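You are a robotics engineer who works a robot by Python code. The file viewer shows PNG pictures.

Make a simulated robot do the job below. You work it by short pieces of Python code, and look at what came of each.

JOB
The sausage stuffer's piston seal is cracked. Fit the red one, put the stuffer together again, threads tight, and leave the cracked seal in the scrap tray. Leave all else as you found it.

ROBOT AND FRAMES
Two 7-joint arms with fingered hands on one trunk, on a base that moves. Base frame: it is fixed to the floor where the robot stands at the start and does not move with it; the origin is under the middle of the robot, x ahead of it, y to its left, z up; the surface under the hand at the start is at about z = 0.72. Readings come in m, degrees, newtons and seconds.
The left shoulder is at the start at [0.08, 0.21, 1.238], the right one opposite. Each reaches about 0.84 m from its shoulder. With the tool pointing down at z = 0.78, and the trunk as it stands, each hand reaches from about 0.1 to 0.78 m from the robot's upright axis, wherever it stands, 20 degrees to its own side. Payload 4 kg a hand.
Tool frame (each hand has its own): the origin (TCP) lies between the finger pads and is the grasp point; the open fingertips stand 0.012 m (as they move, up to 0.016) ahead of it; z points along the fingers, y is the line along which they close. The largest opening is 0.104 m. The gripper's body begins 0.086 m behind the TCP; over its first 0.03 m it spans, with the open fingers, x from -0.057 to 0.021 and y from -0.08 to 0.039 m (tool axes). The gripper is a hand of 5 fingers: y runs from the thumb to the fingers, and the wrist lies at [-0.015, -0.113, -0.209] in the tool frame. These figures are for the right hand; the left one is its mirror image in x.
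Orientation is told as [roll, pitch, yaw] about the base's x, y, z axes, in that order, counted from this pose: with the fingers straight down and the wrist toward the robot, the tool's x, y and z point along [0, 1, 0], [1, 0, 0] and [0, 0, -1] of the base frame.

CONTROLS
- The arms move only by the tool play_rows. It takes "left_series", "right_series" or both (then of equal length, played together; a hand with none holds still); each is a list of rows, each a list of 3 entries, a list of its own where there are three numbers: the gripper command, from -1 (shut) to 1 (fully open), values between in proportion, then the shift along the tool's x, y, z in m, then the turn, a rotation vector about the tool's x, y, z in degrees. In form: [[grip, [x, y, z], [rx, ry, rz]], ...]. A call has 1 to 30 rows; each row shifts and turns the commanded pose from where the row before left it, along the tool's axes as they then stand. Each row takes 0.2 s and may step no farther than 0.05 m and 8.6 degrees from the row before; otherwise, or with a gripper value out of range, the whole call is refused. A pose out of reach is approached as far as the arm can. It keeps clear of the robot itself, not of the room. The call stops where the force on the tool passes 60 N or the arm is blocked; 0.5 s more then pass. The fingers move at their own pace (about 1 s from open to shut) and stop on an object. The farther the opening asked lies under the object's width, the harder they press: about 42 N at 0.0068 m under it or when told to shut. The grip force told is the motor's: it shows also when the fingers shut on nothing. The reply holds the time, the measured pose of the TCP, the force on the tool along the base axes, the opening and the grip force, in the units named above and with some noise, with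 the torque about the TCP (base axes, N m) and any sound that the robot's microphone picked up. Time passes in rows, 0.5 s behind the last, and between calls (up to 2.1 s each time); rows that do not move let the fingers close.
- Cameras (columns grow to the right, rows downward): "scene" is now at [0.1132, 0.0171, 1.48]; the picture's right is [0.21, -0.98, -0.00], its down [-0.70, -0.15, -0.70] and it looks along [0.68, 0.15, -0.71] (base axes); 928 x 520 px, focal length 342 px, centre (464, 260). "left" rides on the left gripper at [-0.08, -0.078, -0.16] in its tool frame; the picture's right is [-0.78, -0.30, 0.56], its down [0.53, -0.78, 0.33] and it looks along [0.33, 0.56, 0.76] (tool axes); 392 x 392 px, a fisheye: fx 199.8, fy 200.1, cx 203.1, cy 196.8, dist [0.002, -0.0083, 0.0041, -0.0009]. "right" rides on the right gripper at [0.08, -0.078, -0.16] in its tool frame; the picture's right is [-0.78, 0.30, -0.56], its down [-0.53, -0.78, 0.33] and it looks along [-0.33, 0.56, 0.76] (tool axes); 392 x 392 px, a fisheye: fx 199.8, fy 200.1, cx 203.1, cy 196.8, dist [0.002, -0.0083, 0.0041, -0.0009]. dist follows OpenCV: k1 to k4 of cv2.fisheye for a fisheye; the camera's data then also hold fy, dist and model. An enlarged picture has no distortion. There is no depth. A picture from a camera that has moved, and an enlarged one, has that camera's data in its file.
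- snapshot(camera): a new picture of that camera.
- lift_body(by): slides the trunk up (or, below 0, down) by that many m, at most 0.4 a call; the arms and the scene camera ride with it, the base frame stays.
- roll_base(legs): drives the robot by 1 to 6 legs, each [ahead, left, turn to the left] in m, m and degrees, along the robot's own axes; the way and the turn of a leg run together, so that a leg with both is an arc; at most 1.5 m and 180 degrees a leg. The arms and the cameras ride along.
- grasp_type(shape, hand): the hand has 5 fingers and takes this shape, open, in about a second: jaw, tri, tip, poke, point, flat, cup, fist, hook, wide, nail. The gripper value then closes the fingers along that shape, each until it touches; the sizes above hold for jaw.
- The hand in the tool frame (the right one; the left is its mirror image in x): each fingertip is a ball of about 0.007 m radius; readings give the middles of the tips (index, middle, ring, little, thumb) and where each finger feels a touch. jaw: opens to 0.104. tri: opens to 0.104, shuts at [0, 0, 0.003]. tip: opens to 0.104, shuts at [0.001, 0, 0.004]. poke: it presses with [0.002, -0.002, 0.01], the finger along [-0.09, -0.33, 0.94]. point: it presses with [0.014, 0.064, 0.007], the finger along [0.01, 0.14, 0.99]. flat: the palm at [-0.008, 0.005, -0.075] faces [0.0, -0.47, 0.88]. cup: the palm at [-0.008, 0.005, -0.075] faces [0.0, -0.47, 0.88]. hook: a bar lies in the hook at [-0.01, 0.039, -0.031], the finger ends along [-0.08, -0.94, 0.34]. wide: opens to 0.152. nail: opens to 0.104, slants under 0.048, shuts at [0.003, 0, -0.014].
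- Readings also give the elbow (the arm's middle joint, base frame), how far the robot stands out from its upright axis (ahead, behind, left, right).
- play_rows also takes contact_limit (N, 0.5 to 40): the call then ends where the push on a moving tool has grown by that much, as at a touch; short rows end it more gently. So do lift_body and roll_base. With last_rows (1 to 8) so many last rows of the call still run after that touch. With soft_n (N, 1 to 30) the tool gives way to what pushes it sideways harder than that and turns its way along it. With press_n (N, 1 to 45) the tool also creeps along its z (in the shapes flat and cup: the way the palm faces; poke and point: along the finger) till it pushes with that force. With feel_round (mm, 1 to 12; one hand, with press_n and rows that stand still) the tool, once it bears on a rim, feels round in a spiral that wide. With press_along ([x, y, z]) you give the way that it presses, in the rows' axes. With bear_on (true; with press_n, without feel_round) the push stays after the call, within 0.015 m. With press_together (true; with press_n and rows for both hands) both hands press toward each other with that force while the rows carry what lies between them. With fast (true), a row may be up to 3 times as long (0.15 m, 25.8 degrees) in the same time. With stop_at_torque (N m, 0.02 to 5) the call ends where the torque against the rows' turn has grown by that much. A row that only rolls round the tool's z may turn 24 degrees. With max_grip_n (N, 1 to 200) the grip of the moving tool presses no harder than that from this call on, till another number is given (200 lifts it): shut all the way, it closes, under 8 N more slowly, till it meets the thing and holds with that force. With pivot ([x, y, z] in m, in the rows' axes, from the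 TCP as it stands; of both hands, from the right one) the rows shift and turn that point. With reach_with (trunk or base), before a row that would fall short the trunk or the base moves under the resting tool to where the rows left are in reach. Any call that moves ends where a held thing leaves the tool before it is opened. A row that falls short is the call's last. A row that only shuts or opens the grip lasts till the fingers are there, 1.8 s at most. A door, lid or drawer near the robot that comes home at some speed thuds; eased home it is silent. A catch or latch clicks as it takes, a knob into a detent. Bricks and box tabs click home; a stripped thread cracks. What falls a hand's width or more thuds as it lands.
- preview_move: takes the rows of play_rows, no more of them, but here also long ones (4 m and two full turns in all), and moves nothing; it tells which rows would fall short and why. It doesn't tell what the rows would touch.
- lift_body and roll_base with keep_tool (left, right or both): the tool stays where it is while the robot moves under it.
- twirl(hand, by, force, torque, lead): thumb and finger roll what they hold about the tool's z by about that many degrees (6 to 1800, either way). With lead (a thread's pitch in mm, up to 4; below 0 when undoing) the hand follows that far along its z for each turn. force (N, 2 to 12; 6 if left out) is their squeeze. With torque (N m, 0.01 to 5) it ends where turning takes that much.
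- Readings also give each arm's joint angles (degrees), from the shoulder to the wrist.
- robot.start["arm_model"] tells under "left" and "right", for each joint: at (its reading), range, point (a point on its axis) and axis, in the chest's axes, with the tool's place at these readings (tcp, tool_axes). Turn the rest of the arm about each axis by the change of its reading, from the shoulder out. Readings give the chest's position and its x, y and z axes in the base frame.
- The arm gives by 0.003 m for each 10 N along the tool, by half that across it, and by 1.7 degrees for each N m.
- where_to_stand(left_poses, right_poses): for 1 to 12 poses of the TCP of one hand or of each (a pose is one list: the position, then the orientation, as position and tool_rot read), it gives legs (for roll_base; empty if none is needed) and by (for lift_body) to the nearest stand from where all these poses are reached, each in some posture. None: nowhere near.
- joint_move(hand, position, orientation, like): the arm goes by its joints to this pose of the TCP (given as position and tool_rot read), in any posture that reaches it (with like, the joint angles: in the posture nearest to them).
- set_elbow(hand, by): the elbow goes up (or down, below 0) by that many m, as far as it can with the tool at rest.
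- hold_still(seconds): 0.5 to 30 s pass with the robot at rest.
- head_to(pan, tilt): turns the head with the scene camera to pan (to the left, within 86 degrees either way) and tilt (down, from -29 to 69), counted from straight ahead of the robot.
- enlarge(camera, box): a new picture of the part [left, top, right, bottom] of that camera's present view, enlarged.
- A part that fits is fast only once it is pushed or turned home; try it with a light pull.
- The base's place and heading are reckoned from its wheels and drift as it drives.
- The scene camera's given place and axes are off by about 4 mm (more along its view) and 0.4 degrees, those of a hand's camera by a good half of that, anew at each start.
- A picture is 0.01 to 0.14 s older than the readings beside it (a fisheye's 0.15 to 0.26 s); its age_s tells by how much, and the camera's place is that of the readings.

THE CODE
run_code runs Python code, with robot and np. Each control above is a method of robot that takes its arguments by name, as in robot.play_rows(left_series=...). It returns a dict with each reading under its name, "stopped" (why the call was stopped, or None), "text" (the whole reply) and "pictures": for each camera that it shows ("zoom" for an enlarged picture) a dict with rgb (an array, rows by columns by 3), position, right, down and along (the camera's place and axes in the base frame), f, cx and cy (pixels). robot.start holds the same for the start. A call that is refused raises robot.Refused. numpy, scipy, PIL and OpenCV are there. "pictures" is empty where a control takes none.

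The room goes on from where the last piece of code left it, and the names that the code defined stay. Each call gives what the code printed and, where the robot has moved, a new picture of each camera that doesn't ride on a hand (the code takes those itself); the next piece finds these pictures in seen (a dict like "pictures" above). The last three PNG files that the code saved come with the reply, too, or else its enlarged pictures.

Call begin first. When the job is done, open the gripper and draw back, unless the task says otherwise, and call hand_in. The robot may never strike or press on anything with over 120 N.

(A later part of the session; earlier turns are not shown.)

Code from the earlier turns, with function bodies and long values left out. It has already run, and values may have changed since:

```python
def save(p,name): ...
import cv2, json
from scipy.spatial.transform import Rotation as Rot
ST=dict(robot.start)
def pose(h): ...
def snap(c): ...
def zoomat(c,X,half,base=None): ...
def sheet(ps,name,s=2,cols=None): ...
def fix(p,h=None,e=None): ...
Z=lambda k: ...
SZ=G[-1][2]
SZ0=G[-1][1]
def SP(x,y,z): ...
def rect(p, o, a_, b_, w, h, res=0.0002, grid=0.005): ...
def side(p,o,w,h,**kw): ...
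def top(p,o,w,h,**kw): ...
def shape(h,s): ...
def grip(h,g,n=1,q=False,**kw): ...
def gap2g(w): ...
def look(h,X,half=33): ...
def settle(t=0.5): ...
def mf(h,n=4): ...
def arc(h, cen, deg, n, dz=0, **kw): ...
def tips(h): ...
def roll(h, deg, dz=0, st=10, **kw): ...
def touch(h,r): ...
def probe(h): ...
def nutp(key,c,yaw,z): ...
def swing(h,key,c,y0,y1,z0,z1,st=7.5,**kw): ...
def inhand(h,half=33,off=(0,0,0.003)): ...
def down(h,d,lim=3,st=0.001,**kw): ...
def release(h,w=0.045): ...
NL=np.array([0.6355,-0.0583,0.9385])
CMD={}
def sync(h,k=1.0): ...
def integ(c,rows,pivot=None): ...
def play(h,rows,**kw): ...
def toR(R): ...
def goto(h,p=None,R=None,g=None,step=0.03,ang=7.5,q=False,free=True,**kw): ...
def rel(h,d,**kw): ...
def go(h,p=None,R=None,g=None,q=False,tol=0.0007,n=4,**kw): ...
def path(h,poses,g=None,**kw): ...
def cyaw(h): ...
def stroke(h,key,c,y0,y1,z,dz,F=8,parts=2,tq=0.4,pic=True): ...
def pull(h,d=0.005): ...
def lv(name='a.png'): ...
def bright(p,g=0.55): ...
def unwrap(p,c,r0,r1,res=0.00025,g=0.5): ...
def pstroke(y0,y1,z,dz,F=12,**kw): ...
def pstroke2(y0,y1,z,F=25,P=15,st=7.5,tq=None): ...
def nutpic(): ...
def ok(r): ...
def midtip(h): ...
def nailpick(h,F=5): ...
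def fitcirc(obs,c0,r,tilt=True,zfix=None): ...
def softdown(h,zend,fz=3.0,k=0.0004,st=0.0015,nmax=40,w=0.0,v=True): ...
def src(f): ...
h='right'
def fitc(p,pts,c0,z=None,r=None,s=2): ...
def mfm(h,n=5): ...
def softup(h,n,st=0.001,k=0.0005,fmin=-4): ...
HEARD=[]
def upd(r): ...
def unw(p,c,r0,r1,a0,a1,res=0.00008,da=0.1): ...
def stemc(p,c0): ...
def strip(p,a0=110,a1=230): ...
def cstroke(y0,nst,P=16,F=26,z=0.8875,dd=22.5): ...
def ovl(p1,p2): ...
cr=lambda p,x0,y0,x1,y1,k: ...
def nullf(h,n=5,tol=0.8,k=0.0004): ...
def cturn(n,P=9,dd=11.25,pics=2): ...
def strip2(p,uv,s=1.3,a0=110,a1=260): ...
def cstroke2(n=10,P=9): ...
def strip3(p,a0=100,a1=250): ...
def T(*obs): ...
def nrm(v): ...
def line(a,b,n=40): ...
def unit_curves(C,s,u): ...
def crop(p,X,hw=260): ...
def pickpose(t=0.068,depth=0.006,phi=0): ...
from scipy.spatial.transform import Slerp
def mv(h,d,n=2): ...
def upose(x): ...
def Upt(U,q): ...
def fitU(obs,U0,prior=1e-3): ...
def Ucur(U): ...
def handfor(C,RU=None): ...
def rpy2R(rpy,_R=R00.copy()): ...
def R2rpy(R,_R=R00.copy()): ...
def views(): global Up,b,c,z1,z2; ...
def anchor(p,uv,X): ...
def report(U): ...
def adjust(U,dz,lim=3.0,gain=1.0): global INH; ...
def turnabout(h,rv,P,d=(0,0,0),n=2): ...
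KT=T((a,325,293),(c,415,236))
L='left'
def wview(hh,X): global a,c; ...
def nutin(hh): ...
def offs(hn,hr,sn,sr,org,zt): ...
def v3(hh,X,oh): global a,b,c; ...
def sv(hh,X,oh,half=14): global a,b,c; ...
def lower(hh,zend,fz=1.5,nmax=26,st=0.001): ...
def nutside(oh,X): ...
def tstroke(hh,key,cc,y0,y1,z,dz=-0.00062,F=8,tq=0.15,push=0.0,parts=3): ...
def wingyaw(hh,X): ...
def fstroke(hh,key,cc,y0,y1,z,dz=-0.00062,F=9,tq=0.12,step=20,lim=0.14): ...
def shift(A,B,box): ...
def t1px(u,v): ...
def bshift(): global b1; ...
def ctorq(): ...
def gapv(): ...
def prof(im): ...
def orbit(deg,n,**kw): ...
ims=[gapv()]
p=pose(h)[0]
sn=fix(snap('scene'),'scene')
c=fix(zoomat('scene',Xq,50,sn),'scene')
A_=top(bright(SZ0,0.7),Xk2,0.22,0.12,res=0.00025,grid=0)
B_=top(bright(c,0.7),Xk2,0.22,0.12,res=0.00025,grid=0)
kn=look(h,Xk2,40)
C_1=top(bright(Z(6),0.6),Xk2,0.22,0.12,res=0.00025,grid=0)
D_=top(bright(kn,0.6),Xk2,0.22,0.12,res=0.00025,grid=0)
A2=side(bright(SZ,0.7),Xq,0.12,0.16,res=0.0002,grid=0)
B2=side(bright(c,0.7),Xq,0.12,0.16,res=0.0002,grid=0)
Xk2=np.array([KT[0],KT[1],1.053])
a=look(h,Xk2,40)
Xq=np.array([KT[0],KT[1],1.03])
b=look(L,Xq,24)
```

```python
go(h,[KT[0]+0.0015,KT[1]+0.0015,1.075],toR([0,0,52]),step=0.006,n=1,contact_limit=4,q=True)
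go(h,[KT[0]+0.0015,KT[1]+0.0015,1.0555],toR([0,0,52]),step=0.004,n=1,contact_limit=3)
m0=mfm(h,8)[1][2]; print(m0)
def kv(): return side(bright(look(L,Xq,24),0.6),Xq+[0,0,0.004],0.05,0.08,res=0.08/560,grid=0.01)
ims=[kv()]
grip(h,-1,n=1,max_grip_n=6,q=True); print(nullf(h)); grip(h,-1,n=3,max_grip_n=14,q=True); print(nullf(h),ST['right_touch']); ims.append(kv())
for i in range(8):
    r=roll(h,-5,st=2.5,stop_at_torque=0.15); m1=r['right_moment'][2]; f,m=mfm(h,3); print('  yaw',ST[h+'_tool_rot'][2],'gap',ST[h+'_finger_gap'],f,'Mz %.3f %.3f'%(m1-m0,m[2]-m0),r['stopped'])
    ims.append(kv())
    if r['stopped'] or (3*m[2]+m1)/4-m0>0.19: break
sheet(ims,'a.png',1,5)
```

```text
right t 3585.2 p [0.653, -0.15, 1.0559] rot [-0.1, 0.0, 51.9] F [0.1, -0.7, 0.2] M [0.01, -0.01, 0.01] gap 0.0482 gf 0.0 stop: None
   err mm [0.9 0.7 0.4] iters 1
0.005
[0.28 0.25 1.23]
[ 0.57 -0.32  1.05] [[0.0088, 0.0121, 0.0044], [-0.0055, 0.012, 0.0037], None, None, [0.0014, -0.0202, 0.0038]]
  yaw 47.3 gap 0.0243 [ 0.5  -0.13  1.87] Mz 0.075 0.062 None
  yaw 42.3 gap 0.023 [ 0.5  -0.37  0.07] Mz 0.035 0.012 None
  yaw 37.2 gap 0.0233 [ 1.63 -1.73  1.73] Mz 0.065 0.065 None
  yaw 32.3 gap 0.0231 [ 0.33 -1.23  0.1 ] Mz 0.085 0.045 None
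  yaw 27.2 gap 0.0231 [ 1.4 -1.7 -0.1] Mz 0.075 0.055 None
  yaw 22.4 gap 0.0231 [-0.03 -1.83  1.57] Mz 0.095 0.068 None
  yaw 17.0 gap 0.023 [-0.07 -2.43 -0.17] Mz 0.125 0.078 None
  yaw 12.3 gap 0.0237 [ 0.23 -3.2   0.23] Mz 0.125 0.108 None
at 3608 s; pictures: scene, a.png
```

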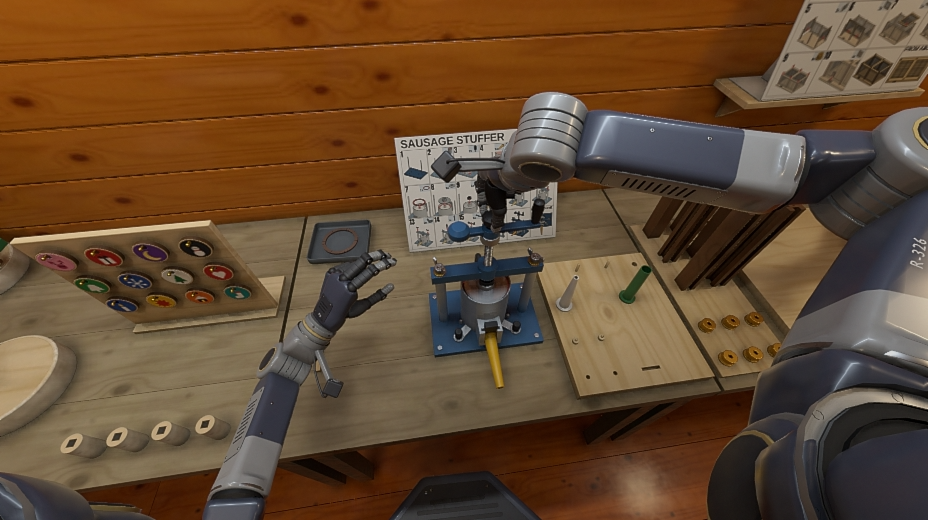

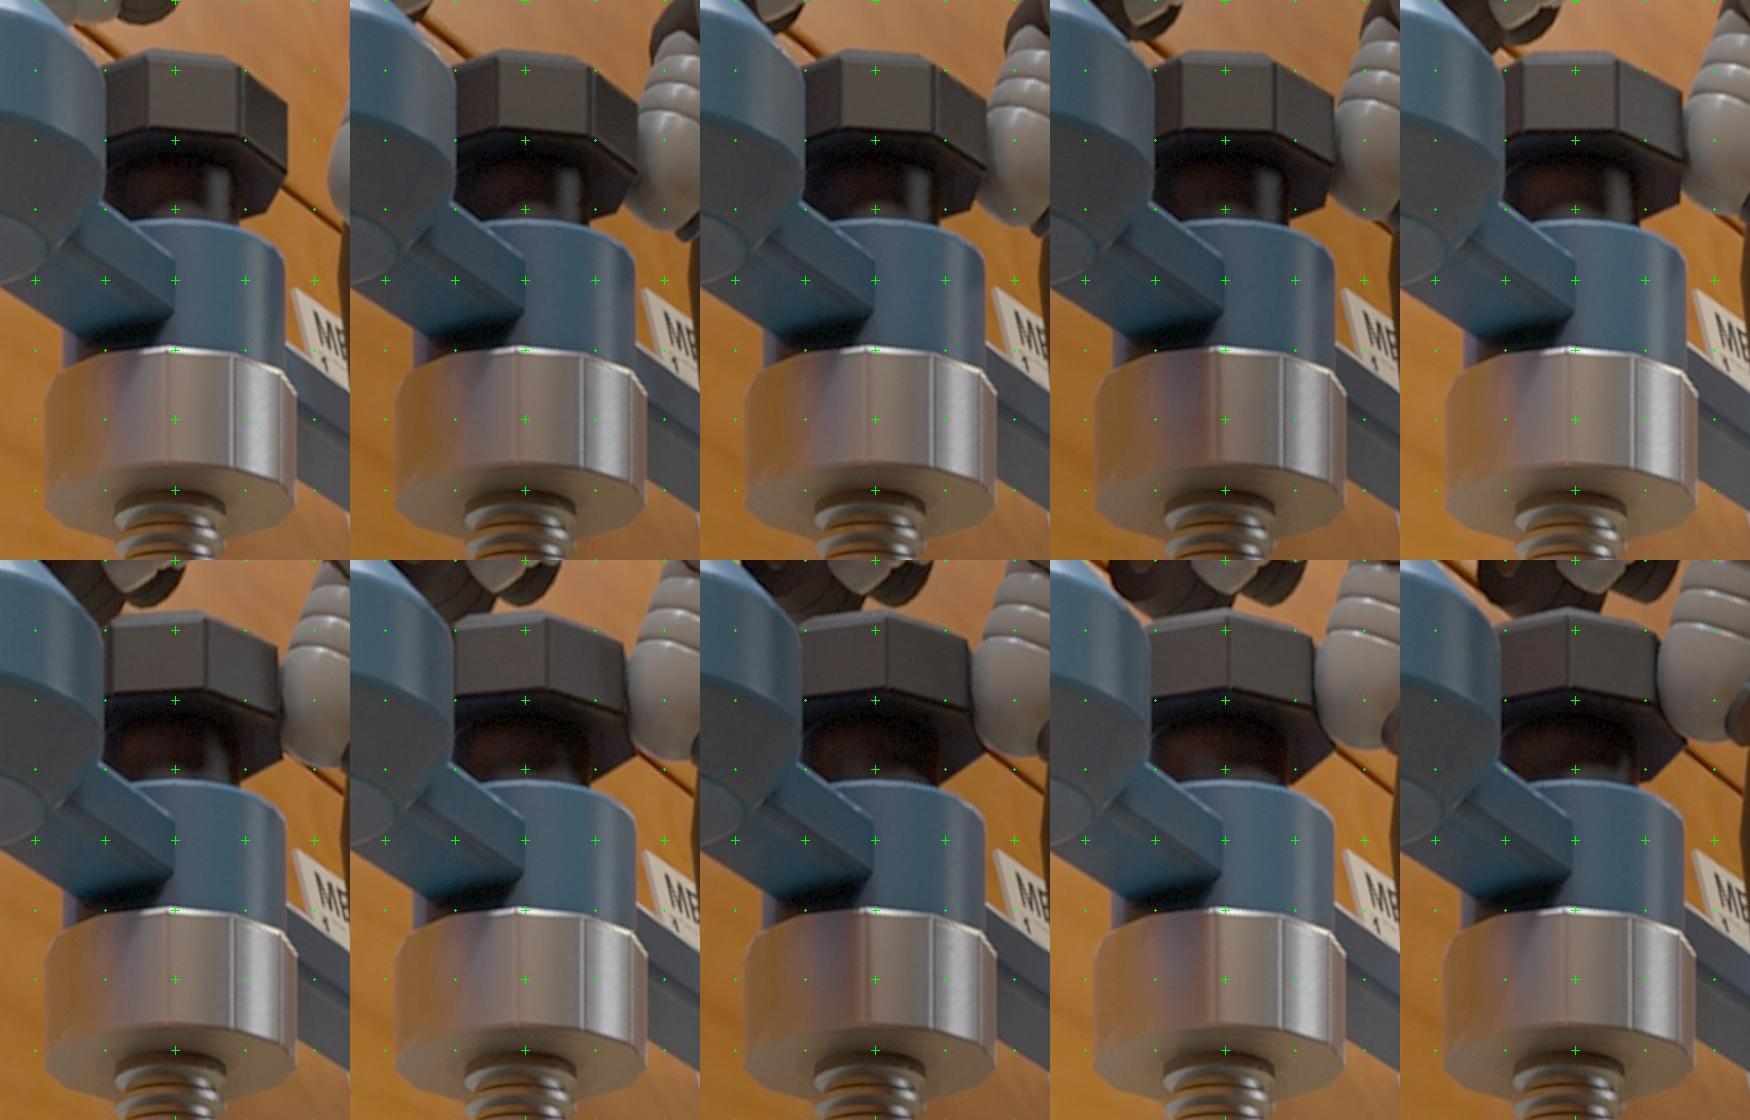

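```python
ims=[]; print(nullf(h,tol=1.2))
for i in range(8):
    r=roll(h,-4,st=2,stop_at_torque=0.15); m1=r['right_moment'][2]; f,m=mfm(h,4); print('  yaw',ST[h+'_tool_rot'][2],'gap',ST[h+'_finger_gap'],f,'Mz %.3f %.3f'%(m1-m0,m[2]-m0),r['stopped'])
    ims.append(kv())
    if r['stopped'] or (4*m[2]+m1)/5-m0>0.165: break
    if np.linalg.norm(f[:2])>2.5: nullf(h,n=1,tol=2)
sheet(ims,'a.png',1,4); print(ST['right_joint angles'],HEARD)
```

```text
[ 0.73  0.94 -0.49]
  yaw 8.2 gap 0.0233 [-0.73  1.8   0.32] Mz 0.055 0.063 None
  yaw 4.4 gap 0.0234 [-1.48 -0.18  0.22] Mz 0.115 0.098 None
  yaw 0.4 gap 0.0231 [-2.4  -0.8  -0.03] Mz 0.145 0.140 None
  yaw -3.7 gap 0.0232 [-0.62 -1.42 -0.  ] Mz 0.135 0.153 None
  yaw -7.7 gap 0.023 [-0.82 -2.72 -0.58] Mz 0.195 0.155 None
  yaw -11.5 gap 0.023 [0.25 0.   1.08] Mz 0.155 0.157 None
  yaw -15.6 gap 0.023 [0.13 0.2  1.8 ] Mz 0.275 0.180 None
[26.5, 100.4, -90.8, 100.1, 63.4, -90.8, 95.6] [(3321.7, 'pop'), (3360.6, 'snap')]
at 3630 s; pictures: scene, a.png
```

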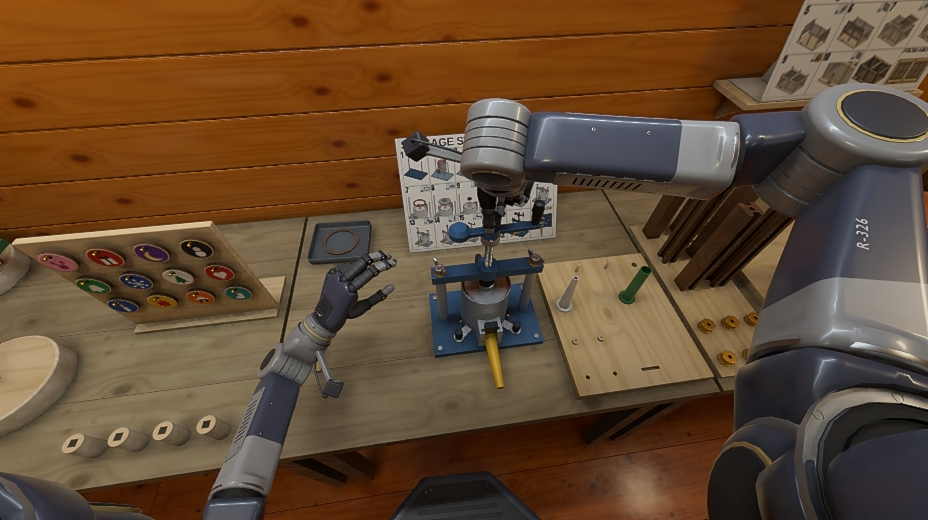

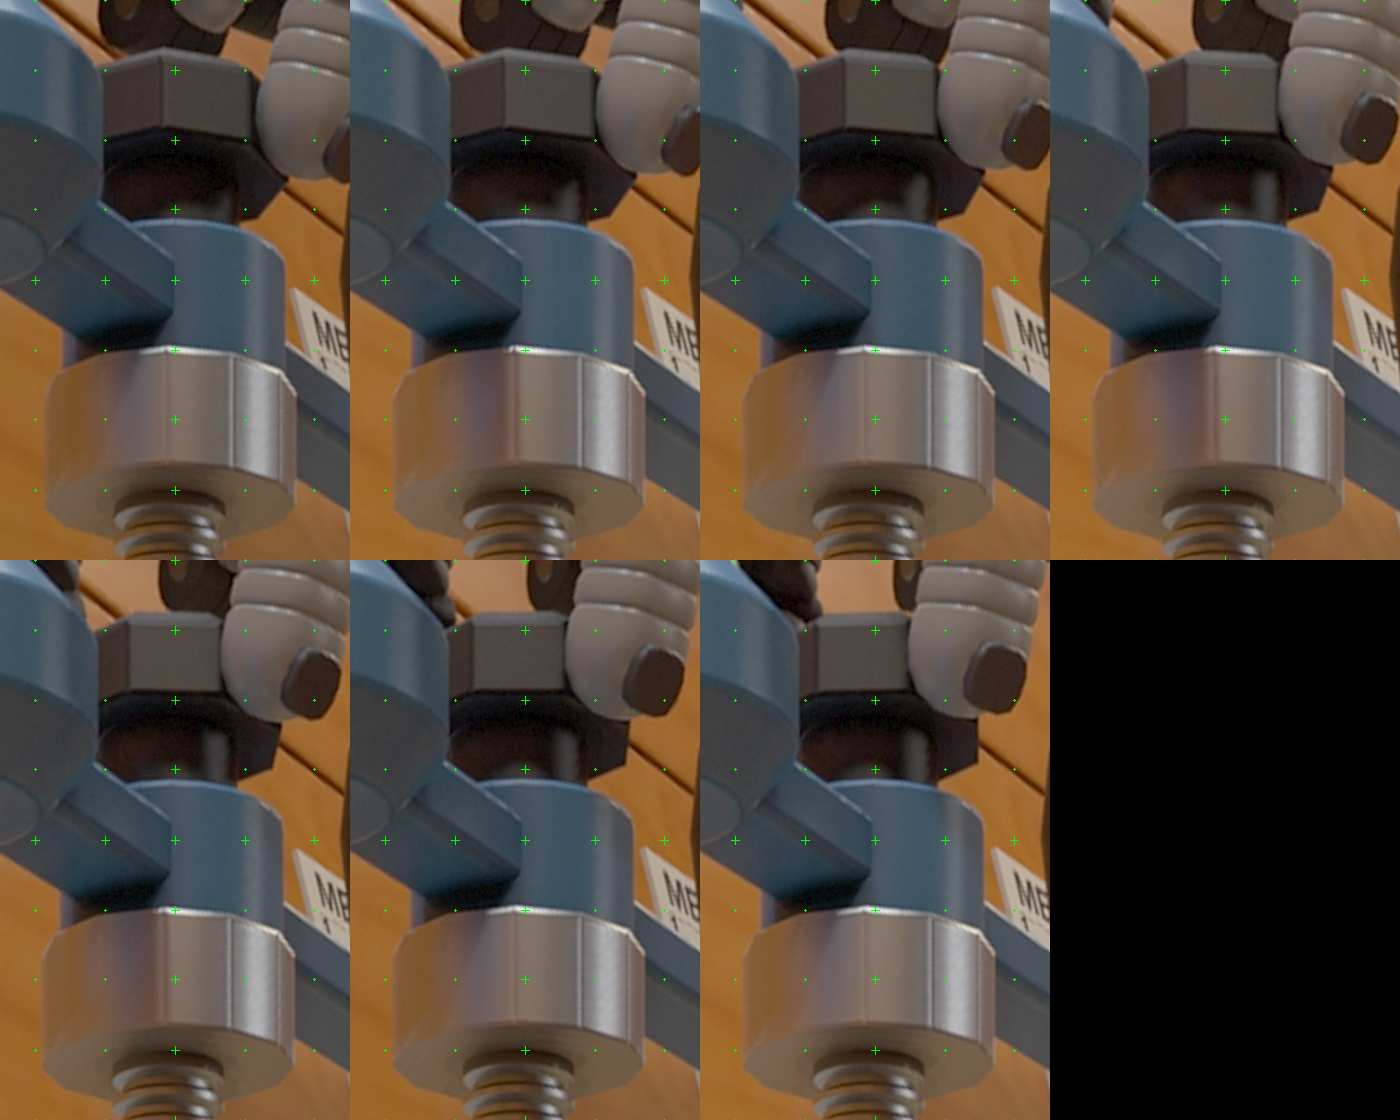

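```python
ims=[]
for i in range(3):
    r=roll(h,-3,st=1.5,stop_at_torque=0.15); m1=r['right_moment'][2]; f,m=mfm(h,4); print('  yaw',ST[h+'_tool_rot'][2],'gap',ST[h+'_finger_gap'],f,'Mz %.3f %.3f'%(m1-m0,m[2]-m0),r['stopped'])
    ims.append(kv())
    if r['stopped'] or (4*m[2]+m1)/5-m0>0.225: break
release(h,0.052); sync(h); ims.append(kv())
ok(goto(h,pose(h)[0]+[0,0,0.05],step=0.006,contact_limit=4,q=True))
ok(goto(h,[0.66,-0.30,1.14],toR([0,0,50]),q=True)); settle()
sn=fix(snap('scene'),'scene'); c=fix(zoomat('scene',np.array([KT[0],KT[1],1.01]),50,sn),'scene')
Xk2=np.array([KT[0],KT[1],1.058]); A_=top(bright(SZ0,0.6),Xk2,0.07,0.07,res=0.07/560,grid=0); B_=top(bright(c,0.6),Xk2,0.07,0.07,res=0.07/560,grid=0)
sheet(ims,'a.png',1,4); sheet([A_,B_,ovl(A_,B_)],'b.png',1,3); print(HEARD)
```

```text
yaw -18.6 gap 0.0237 [-0.38 -0.55  1.18] Mz 0.215 0.197 None
  yaw -21.4 gap 0.0235 [-0.   -0.57  1.58] Mz 0.225 0.235 None
[(3321.7, 'pop'), (3360.6, 'snap')]
at 3644 s; pictures: scene, a.png, b.png
```

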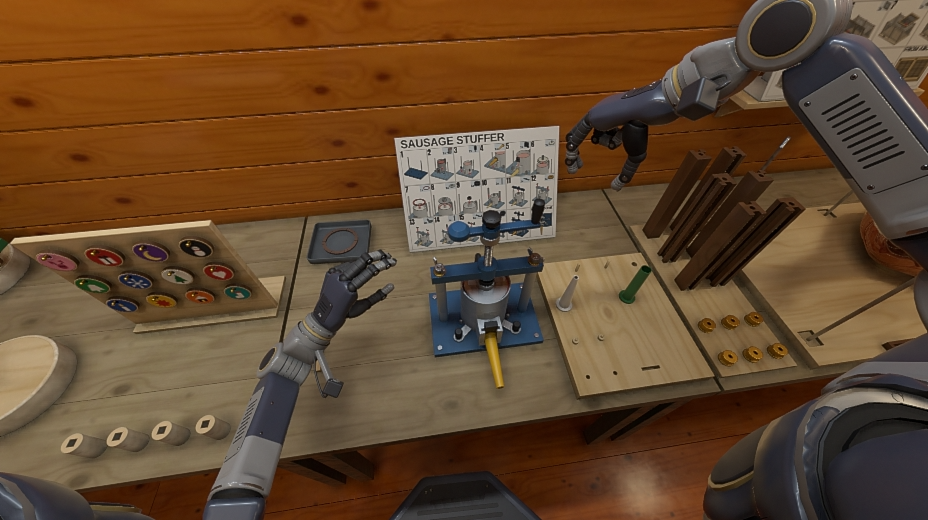

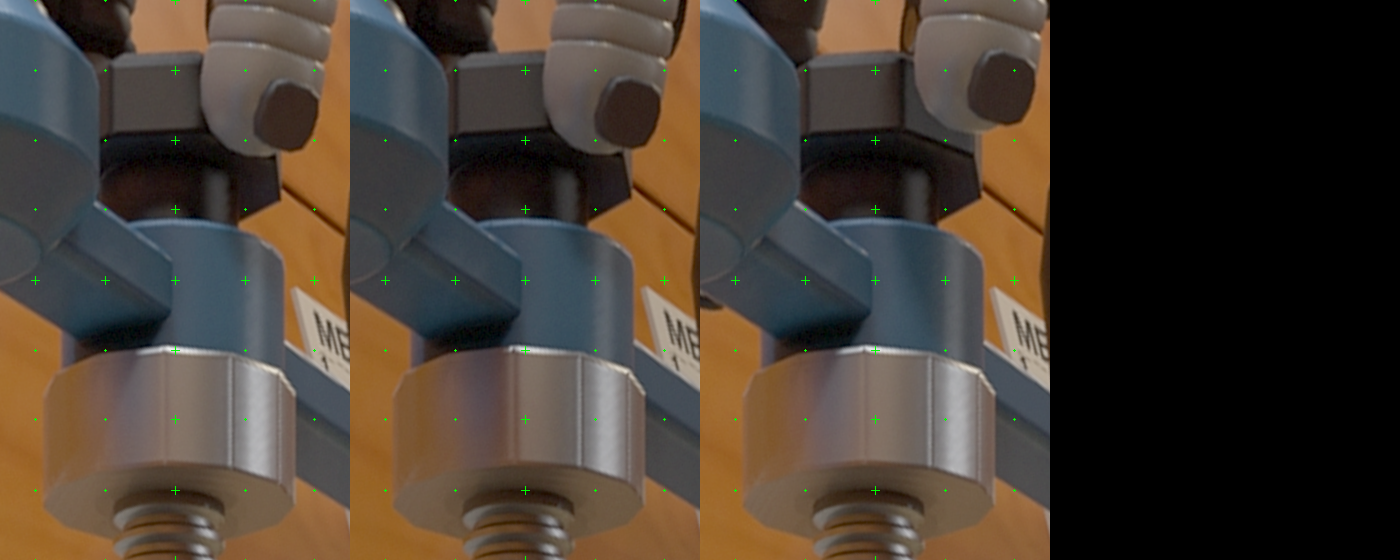

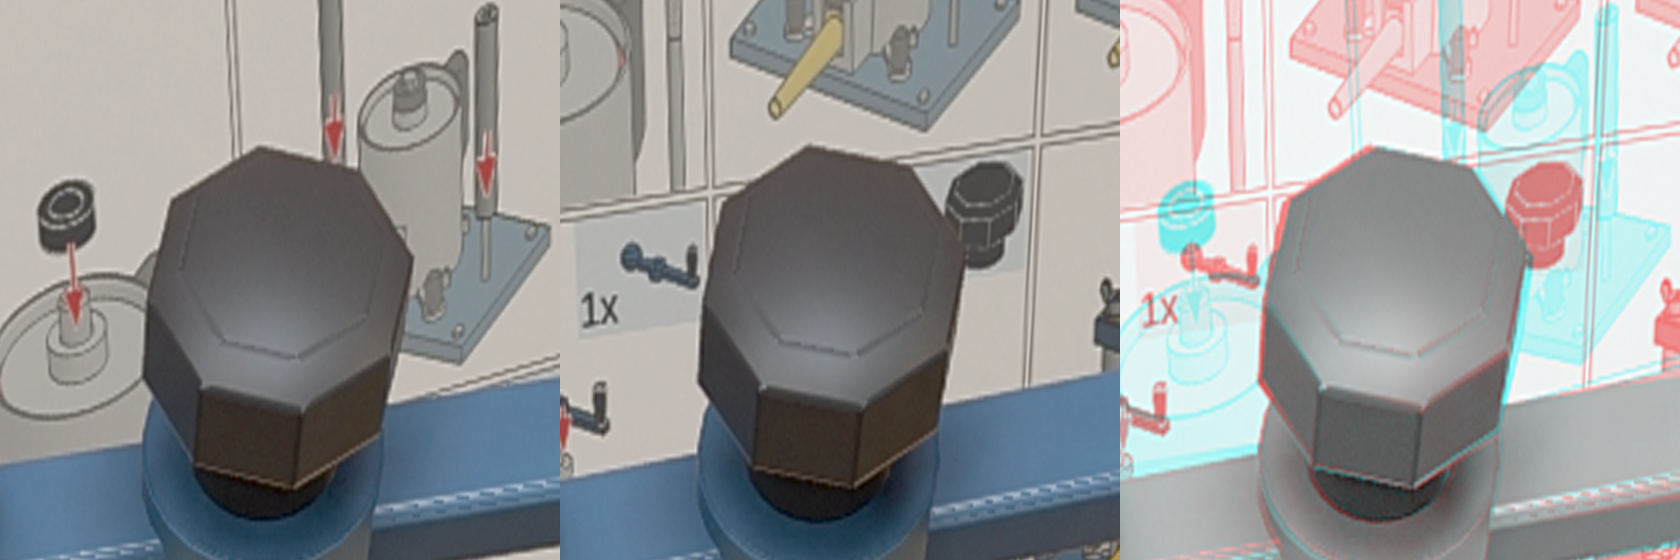

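```python
ok(goto(h,[0.62,-0.41,1.0],[18,-20,35],q=True,step=0.015))
ok(goto(h,[0.62,-0.41,0.96],[18,-20,35],q=True,step=0.015))
sync(L); Rt=toR([0,-24,-62]); p0,Ra=CMD[L]; sl=Slerp([0,1],Rot.from_matrix([Ra,Rt])); pn=np.array([NL[0]+0.001,NL[1]+0.001,0.9385]); pl=pn-0.09*Rt[:,2]
for t in (0.34,0.67,1.0):
    ok(goto(L,p0+(pl-p0)*t,sl(t).as_matrix(),q=True,ang=5,contact_limit=5)); print(ST['left_elbow'],ST['left_joint angles'])
grip(L,gap2g(0.046),n=2,q=True,max_grip_n=8)
r=go(L,pn-0.035*Rt[:,2],Rt,step=0.006,n=1,contact_limit=3)
b=look(h,SP(0,0.08,0.98),45); a=look(L,NL,33)
sheet([bright(b,0.7),dict(rgb=cv2.resize(top(bright(a,0.7),np.r_[NL[:2],0.937],0.06,0.06,res=0.06/784)['rgb'],(392,392)))],'a.png',2)
```

```text
[0.1721, 0.2284, 0.9536] [83.3, 24.3, -91.6, 91.3, 124.7, -48.6, -98.6]
[0.2386, 0.3375, 1.034] [67.3, 51.0, -92.4, 99.7, 114.8, -33.4, -67.2]
[0.3298, 0.3636, 1.1682] [51.8, 78.6, -92.8, 99.3, 110.1, -33.9, -37.1]
left t 3659.0 p [0.6287, -0.0433, 0.97] rot [0.3, -24.0, -61.8] F [1.0, -0.5, 0.2] M [0.02, 0.0, 0.03] gap 0.0455 gf 0.1 stop: None
   err mm [-1.1  1.4 -0.5] iters 1
at 3659 s; pictures: scene, a.png
```

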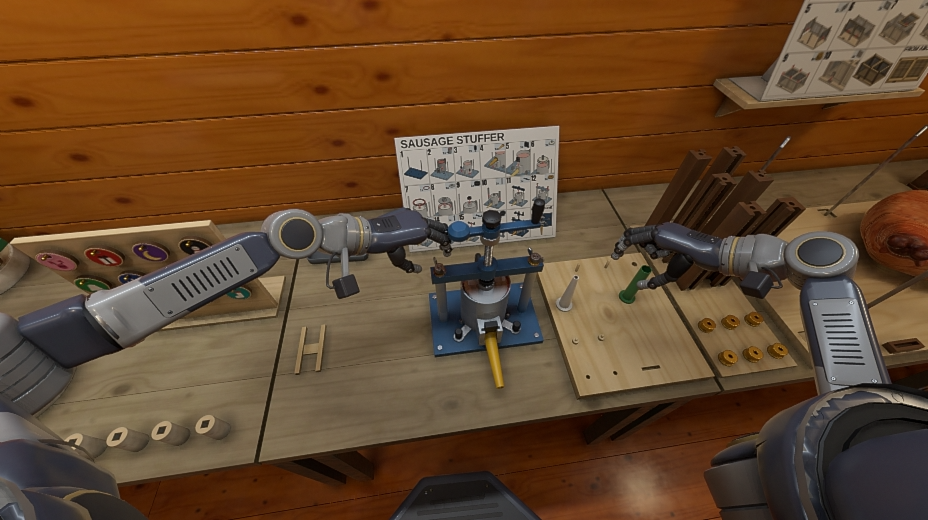

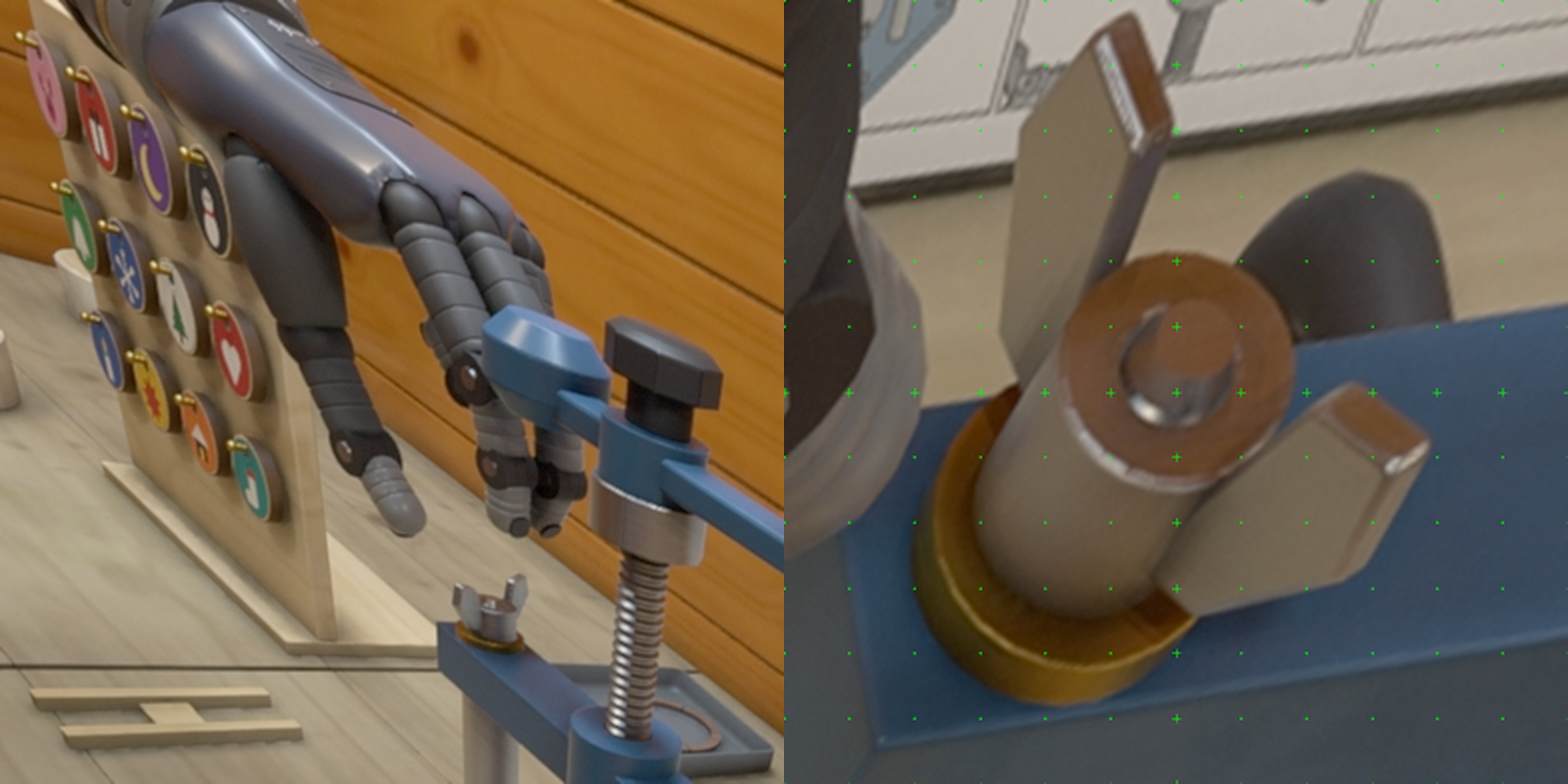

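```python
Rt=toR([0,-19,-62]); pn=np.array([NL[0]+0.0018,NL[1]+0.0,0.9402])
ok(goto(L,pn-0.025*Rt[:,2],Rt,q=True,step=0.004,ang=2,contact_limit=3))
r=go(L,pn,Rt,step=0.004,n=1,contact_limit=3); ok(r)
m0=mfm(L,8)[1][2]; print(m0); ims=[wingyaw(L,NL)]
grip(L,-1,n=1,max_grip_n=8,q=True); print(nullf(L)); grip(L,-1,n=3,max_grip_n=18,q=True); print(nullf(L),ST['left_touch'])
b=look(h,SP(0,0.08,0.98),45); sn=fix(snap('scene'),'scene'); c=fix(zoomat('scene',SP(0,0.08,0.99),43,sn),'scene')
sheet([bright(b,0.7),dict(rgb=cv2.resize(wingyaw(L,NL)['rgb'],(392,392)))],'a.png',2); save(bright(c,0.7),'b.png')
```

```text
left t 3660.4 p [0.6323, -0.0491, 0.9646] rot [0.2, -19.8, -61.9] F [-0.2, 1.5, -2.3] M [0.01, -0.08, -0.03] gap 0.0452 gf 0.0 stop: stopped in row 3 (left hand): the force on the tool changed by as much as was asked; the commanded pose now lies on the row's line, as far along as the tool got
   > left_touch: [[-0.0108, 0.046, -0.0488], -, -, -, -]
   > left joints allow a turn about the tool's z of: [150.0, 0.0]
   > stopped in row 3 (left hand): the force on the tool changed by as much as was asked; the commanded pose now lies on the row's line, as far along as the tool got
Traceback (most recent call last):
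  File "code275", line 2, in <module>
    ok(goto(L,pn-0.025*Rt[:,2],Rt,q=True,step=0.004,ang=2,contact_limit=3))
    ~~^^^^^^^^^^^^^^^^^^^^^^^^^^^^^^^^^^^^^^^^^^^^^^^^^^^^^^^^^^^^^^^^^^^^^
  File "code64", line 3, in ok
    if r['stopped'] or 'out of reach' in r['text']: raise RuntimeError('stopped: %s'%r['stopped'])
                                                    ^^^^^^^^^^^^^^^^^^^^^^^^^^^^^^^^^^^^^^^^^^^^^^
RuntimeError: stopped: stopped in row 3 (left hand): the force on the tool changed by as much as was asked; the commanded pose now lies on the row's line, as far along as the tool got
at 3660 s; pictures: scene
```

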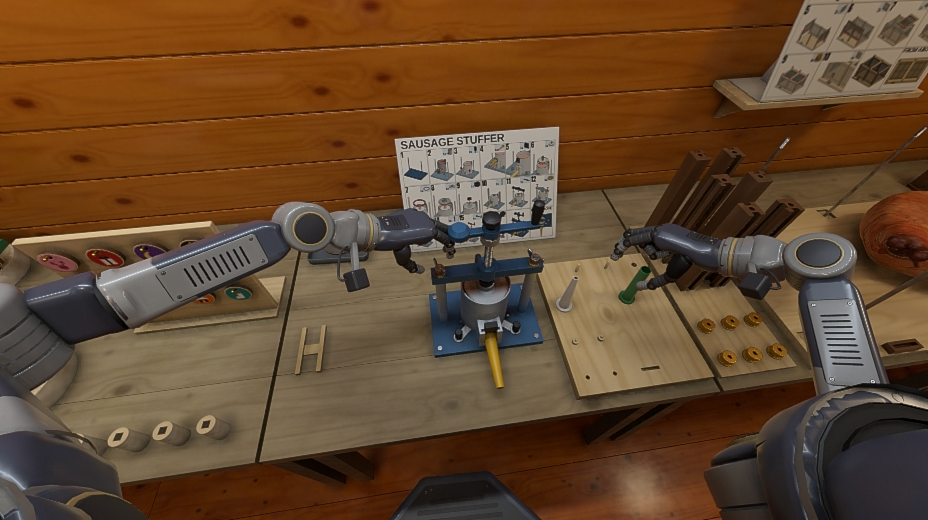

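```python
sync(L); Rt=toR([0,-21,-62]); u_=np.array([0.47,-0.88,0]); pn=np.array([NL[0]+0.0018,NL[1]+0.0,0.9405])
ok(goto(L,pose(L)[0]-0.003*u_-[0,0,0.002],Rt,q=True,step=0.002,ang=1))
ok(goto(L,pn-0.011*u_+[0,0,0.004],Rt,q=True,step=0.003,contact_limit=2.5))
r=go(L,pn,Rt,step=0.002,n=1,contact_limit=2.5); ok(r)
m0=mfm(L,8)[1][2]; print(m0); ims=[wingyaw(L,NL)]
grip(L,-1,n=1,max_grip_n=8,q=True); print(nullf(L)); grip(L,-1,n=3,max_grip_n=18,q=True); print(nullf(L),ST['left_touch'])
b=look(h,SP(0,0.08,0.98),45); sn=fix(snap('scene'),'scene'); c=fix(zoomat('scene',SP(0,0.08,0.99),43,sn),'scene')
sheet([bright(b,0.7),dict(rgb=cv2.resize(wingyaw(L,NL)['rgb'],(392,392)))],'a.png',2); save(bright(c,0.7),'b.png')
```

```text
left t 3666.7 p [0.6374, -0.0582, 0.9405] rot [0.2, -21.0, -62.4] F [0.1, -0.4, 0.1] M [0.01, -0.04, 0.01] gap 0.0459 gf 0.0 stop: None
   err mm [0.1 0.1 0. ] iters 1
-0.009
[-0.65 -0.12  3.08]
[-0.41  0.33  3.57] [[-0.0062, 0.0023, 0.006], [0.0069, 0.0022, 0.006], None, None, [-0.0013, -0.0127, 0.0046]]
at 3680 s; pictures: scene, a.png, b.png
```

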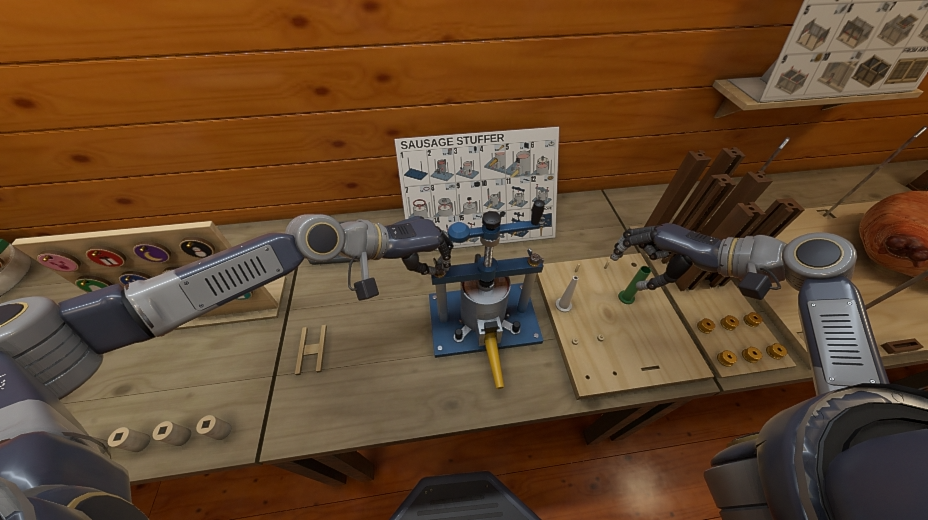

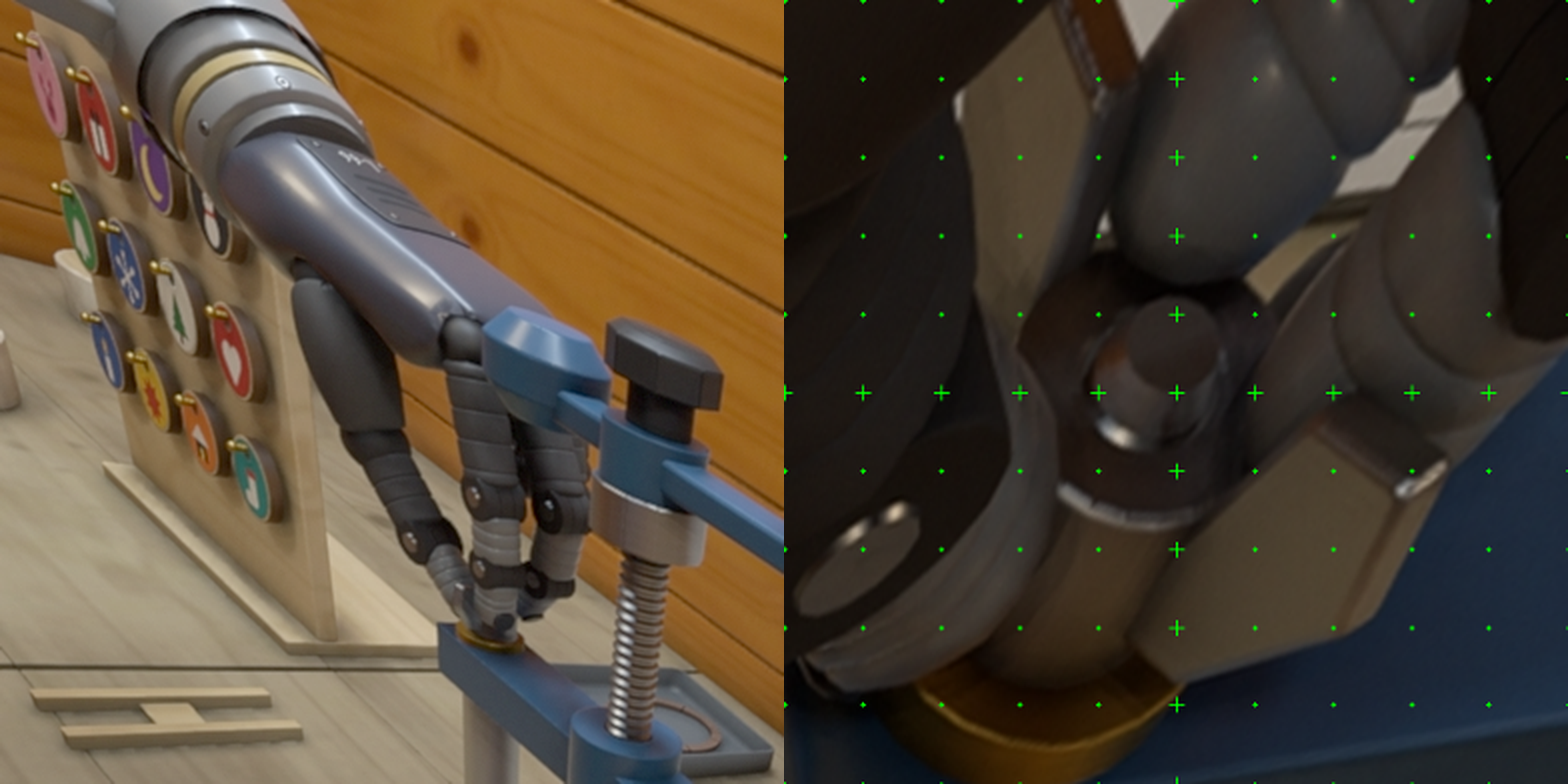

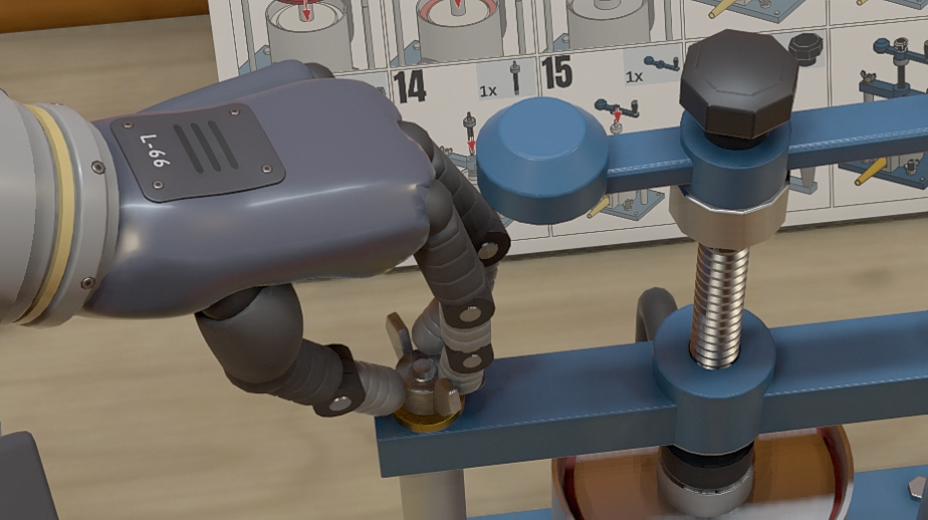

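```python
p,R=pose(L); cen=p+R@np.array([0,-0.004,0.005]); print(cen); ims=[]
for i in range(10):
    r=arc(L,cen,-5,2,stop_at_torque=0.15); f,m=mfm(L,3); p=pose(L)[0]; d=p-cen; tq=m[2]-m0+d[0]*f[1]-d[1]*f[0]
    print('  yaw',ST[L+'_tool_rot'][2],'gap',ST[L+'_finger_gap'],f,'Mz %.3f about rod %.3f'%(m[2]-m0,tq),r['stopped'],[None if t is None else round(t[2],3) for t in ST['left_touch']])
    if i%2==1: ims.append(wingyaw(L,NL))
    if r['stopped'] or tq>0.245 or np.linalg.norm(f)>12: break
ims.append(wingyaw(L,NL)); sheet([bright(i,0.6) for i in ims],'a.png',1,4); print(HEARD)
```

```text
[ 0.6366 -0.0578  0.9358]
  yaw -67.1 gap 0.0087 [-1.    1.77  3.57] Mz 0.029 about rod 0.029 None [0.006, 0.007, None, None, 0.004]
  yaw -71.8 gap 0.0071 [-0.53  1.7   4.07] Mz 0.026 about rod 0.027 None [0.004, 0.007, None, None, 0.003]
  yaw -76.4 gap 0.0063 [4.13 3.5  5.3 ] Mz 0.102 about rod 0.113 None [0.006, 0.009, None, None, 0.004]
  yaw -81.3 gap 0.0027 [6.8  2.37 9.  ] Mz 0.126 about rod 0.140 None [0.005, 0.001, None, None, 0.003]
  yaw -86.5 gap 0.0011 [7.27 4.8  8.23] Mz 0.042 about rod 0.069 None [0.005, 0.005, None, None, 0.004]
  yaw -91.3 gap 0.0005 [1.77 2.83 1.5 ] Mz 0.076 about rod 0.090 stopped in row 2 (left hand): the torque grew by the amount asked; the commanded pose is now the measured one [0.008, 0.001, None, None, 0.004]
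[(3321.7, 'pop'), (3360.6, 'snap')]
at 3692 s; pictures: scene, a.png
```

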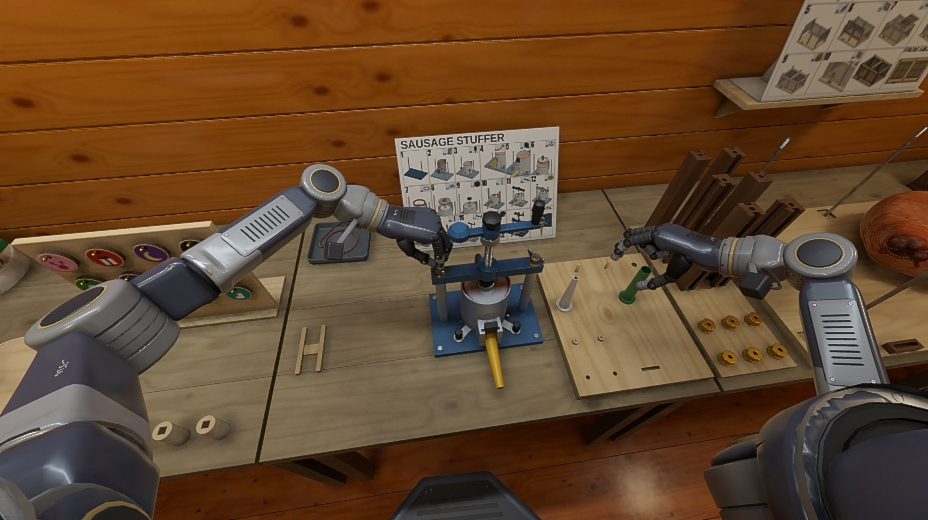

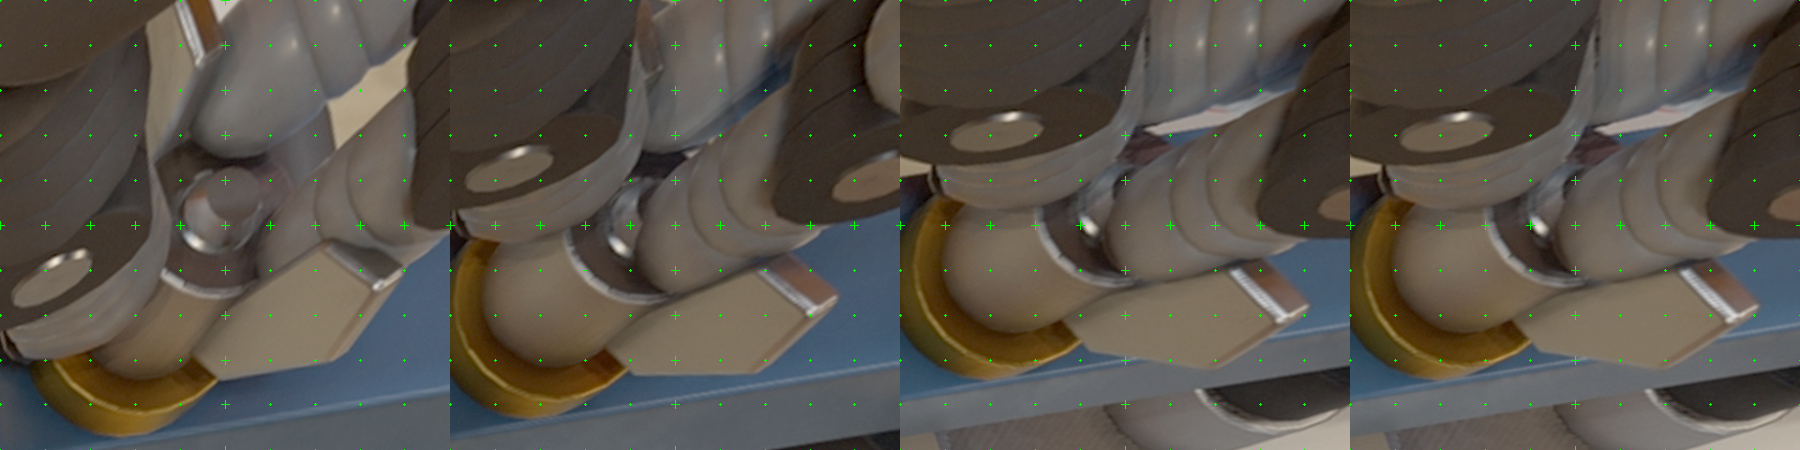

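```python
grip(L,gap2g(0.03),n=2,q=True,max_grip_n=8); grip(L,gap2g(0.046),n=2,q=True); sync(L)
p,R=pose(L); u_=nrm(np.r_[R[:2,1],0])
ok(goto(L,p-0.006*u_+[0,0,0.008],q=True,step=0.002,contact_limit=3))
ok(goto(L,p-0.02*u_+[0,0,0.022],q=True,step=0.003,contact_limit=3))
settle(); a=wingyaw(L,NL)
ok(goto(L,p-0.06*u_+[0,0,0.05],q=True,step=0.008,contact_limit=3))
ok(goto(L,[0.56,0.10,0.96],[-20,-20,-20],q=True,step=0.015)); print(ST['left_elbow'],ST['left_joint angles'])
grip(h,gap2g(0.036),n=2,q=True,max_grip_n=8)
ok(goto(h,[0.66,-0.30,1.13],toR([0,0,10]),q=True,step=0.02))
Hc=np.r_[KT[:2]+0.0795*np.array([np.cos(np.radians(-78.5)),np.sin(np.radians(-78.5))]),1.081]
go(h,Hc+[0,0,0.03],toR([0,0,0]),step=0.012,n=1,contact_limit=4); print(ST['right_elbow'],ST['right_joint angles'])
a2=look(h,Hc,33); sheet([dict(rgb=cv2.resize(bright(a,0.7)['rgb'],(784,784))),top(bright(a2,0.7),Hc,0.06,0.06,res=0.06/784)],'a.png',1); print(Hc)
```

```text
[0.1847, 0.4012, 1.1745] [82.0, 78.2, -112.4, 112.6, 97.1, -16.3, -8.7]
right t 3713.3 p [0.6656, -0.2305, 1.1118] rot [-0.2, -0.2, 0.0] F [-0.2, 0.5, -0.2] M [0.0, 0.01, 0.01] gap 0.0358 gf 0.0 stop: None
   err mm [-0.9 -0.4  0.8] iters 1
[0.4543, -0.5171, 1.2343] [45.0, 93.7, -71.0, 103.8, 64.5, -90.7, 61.0]
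[ 0.6665 -0.2301  1.081 ]
at 3713 s; pictures: scene, a.png
```

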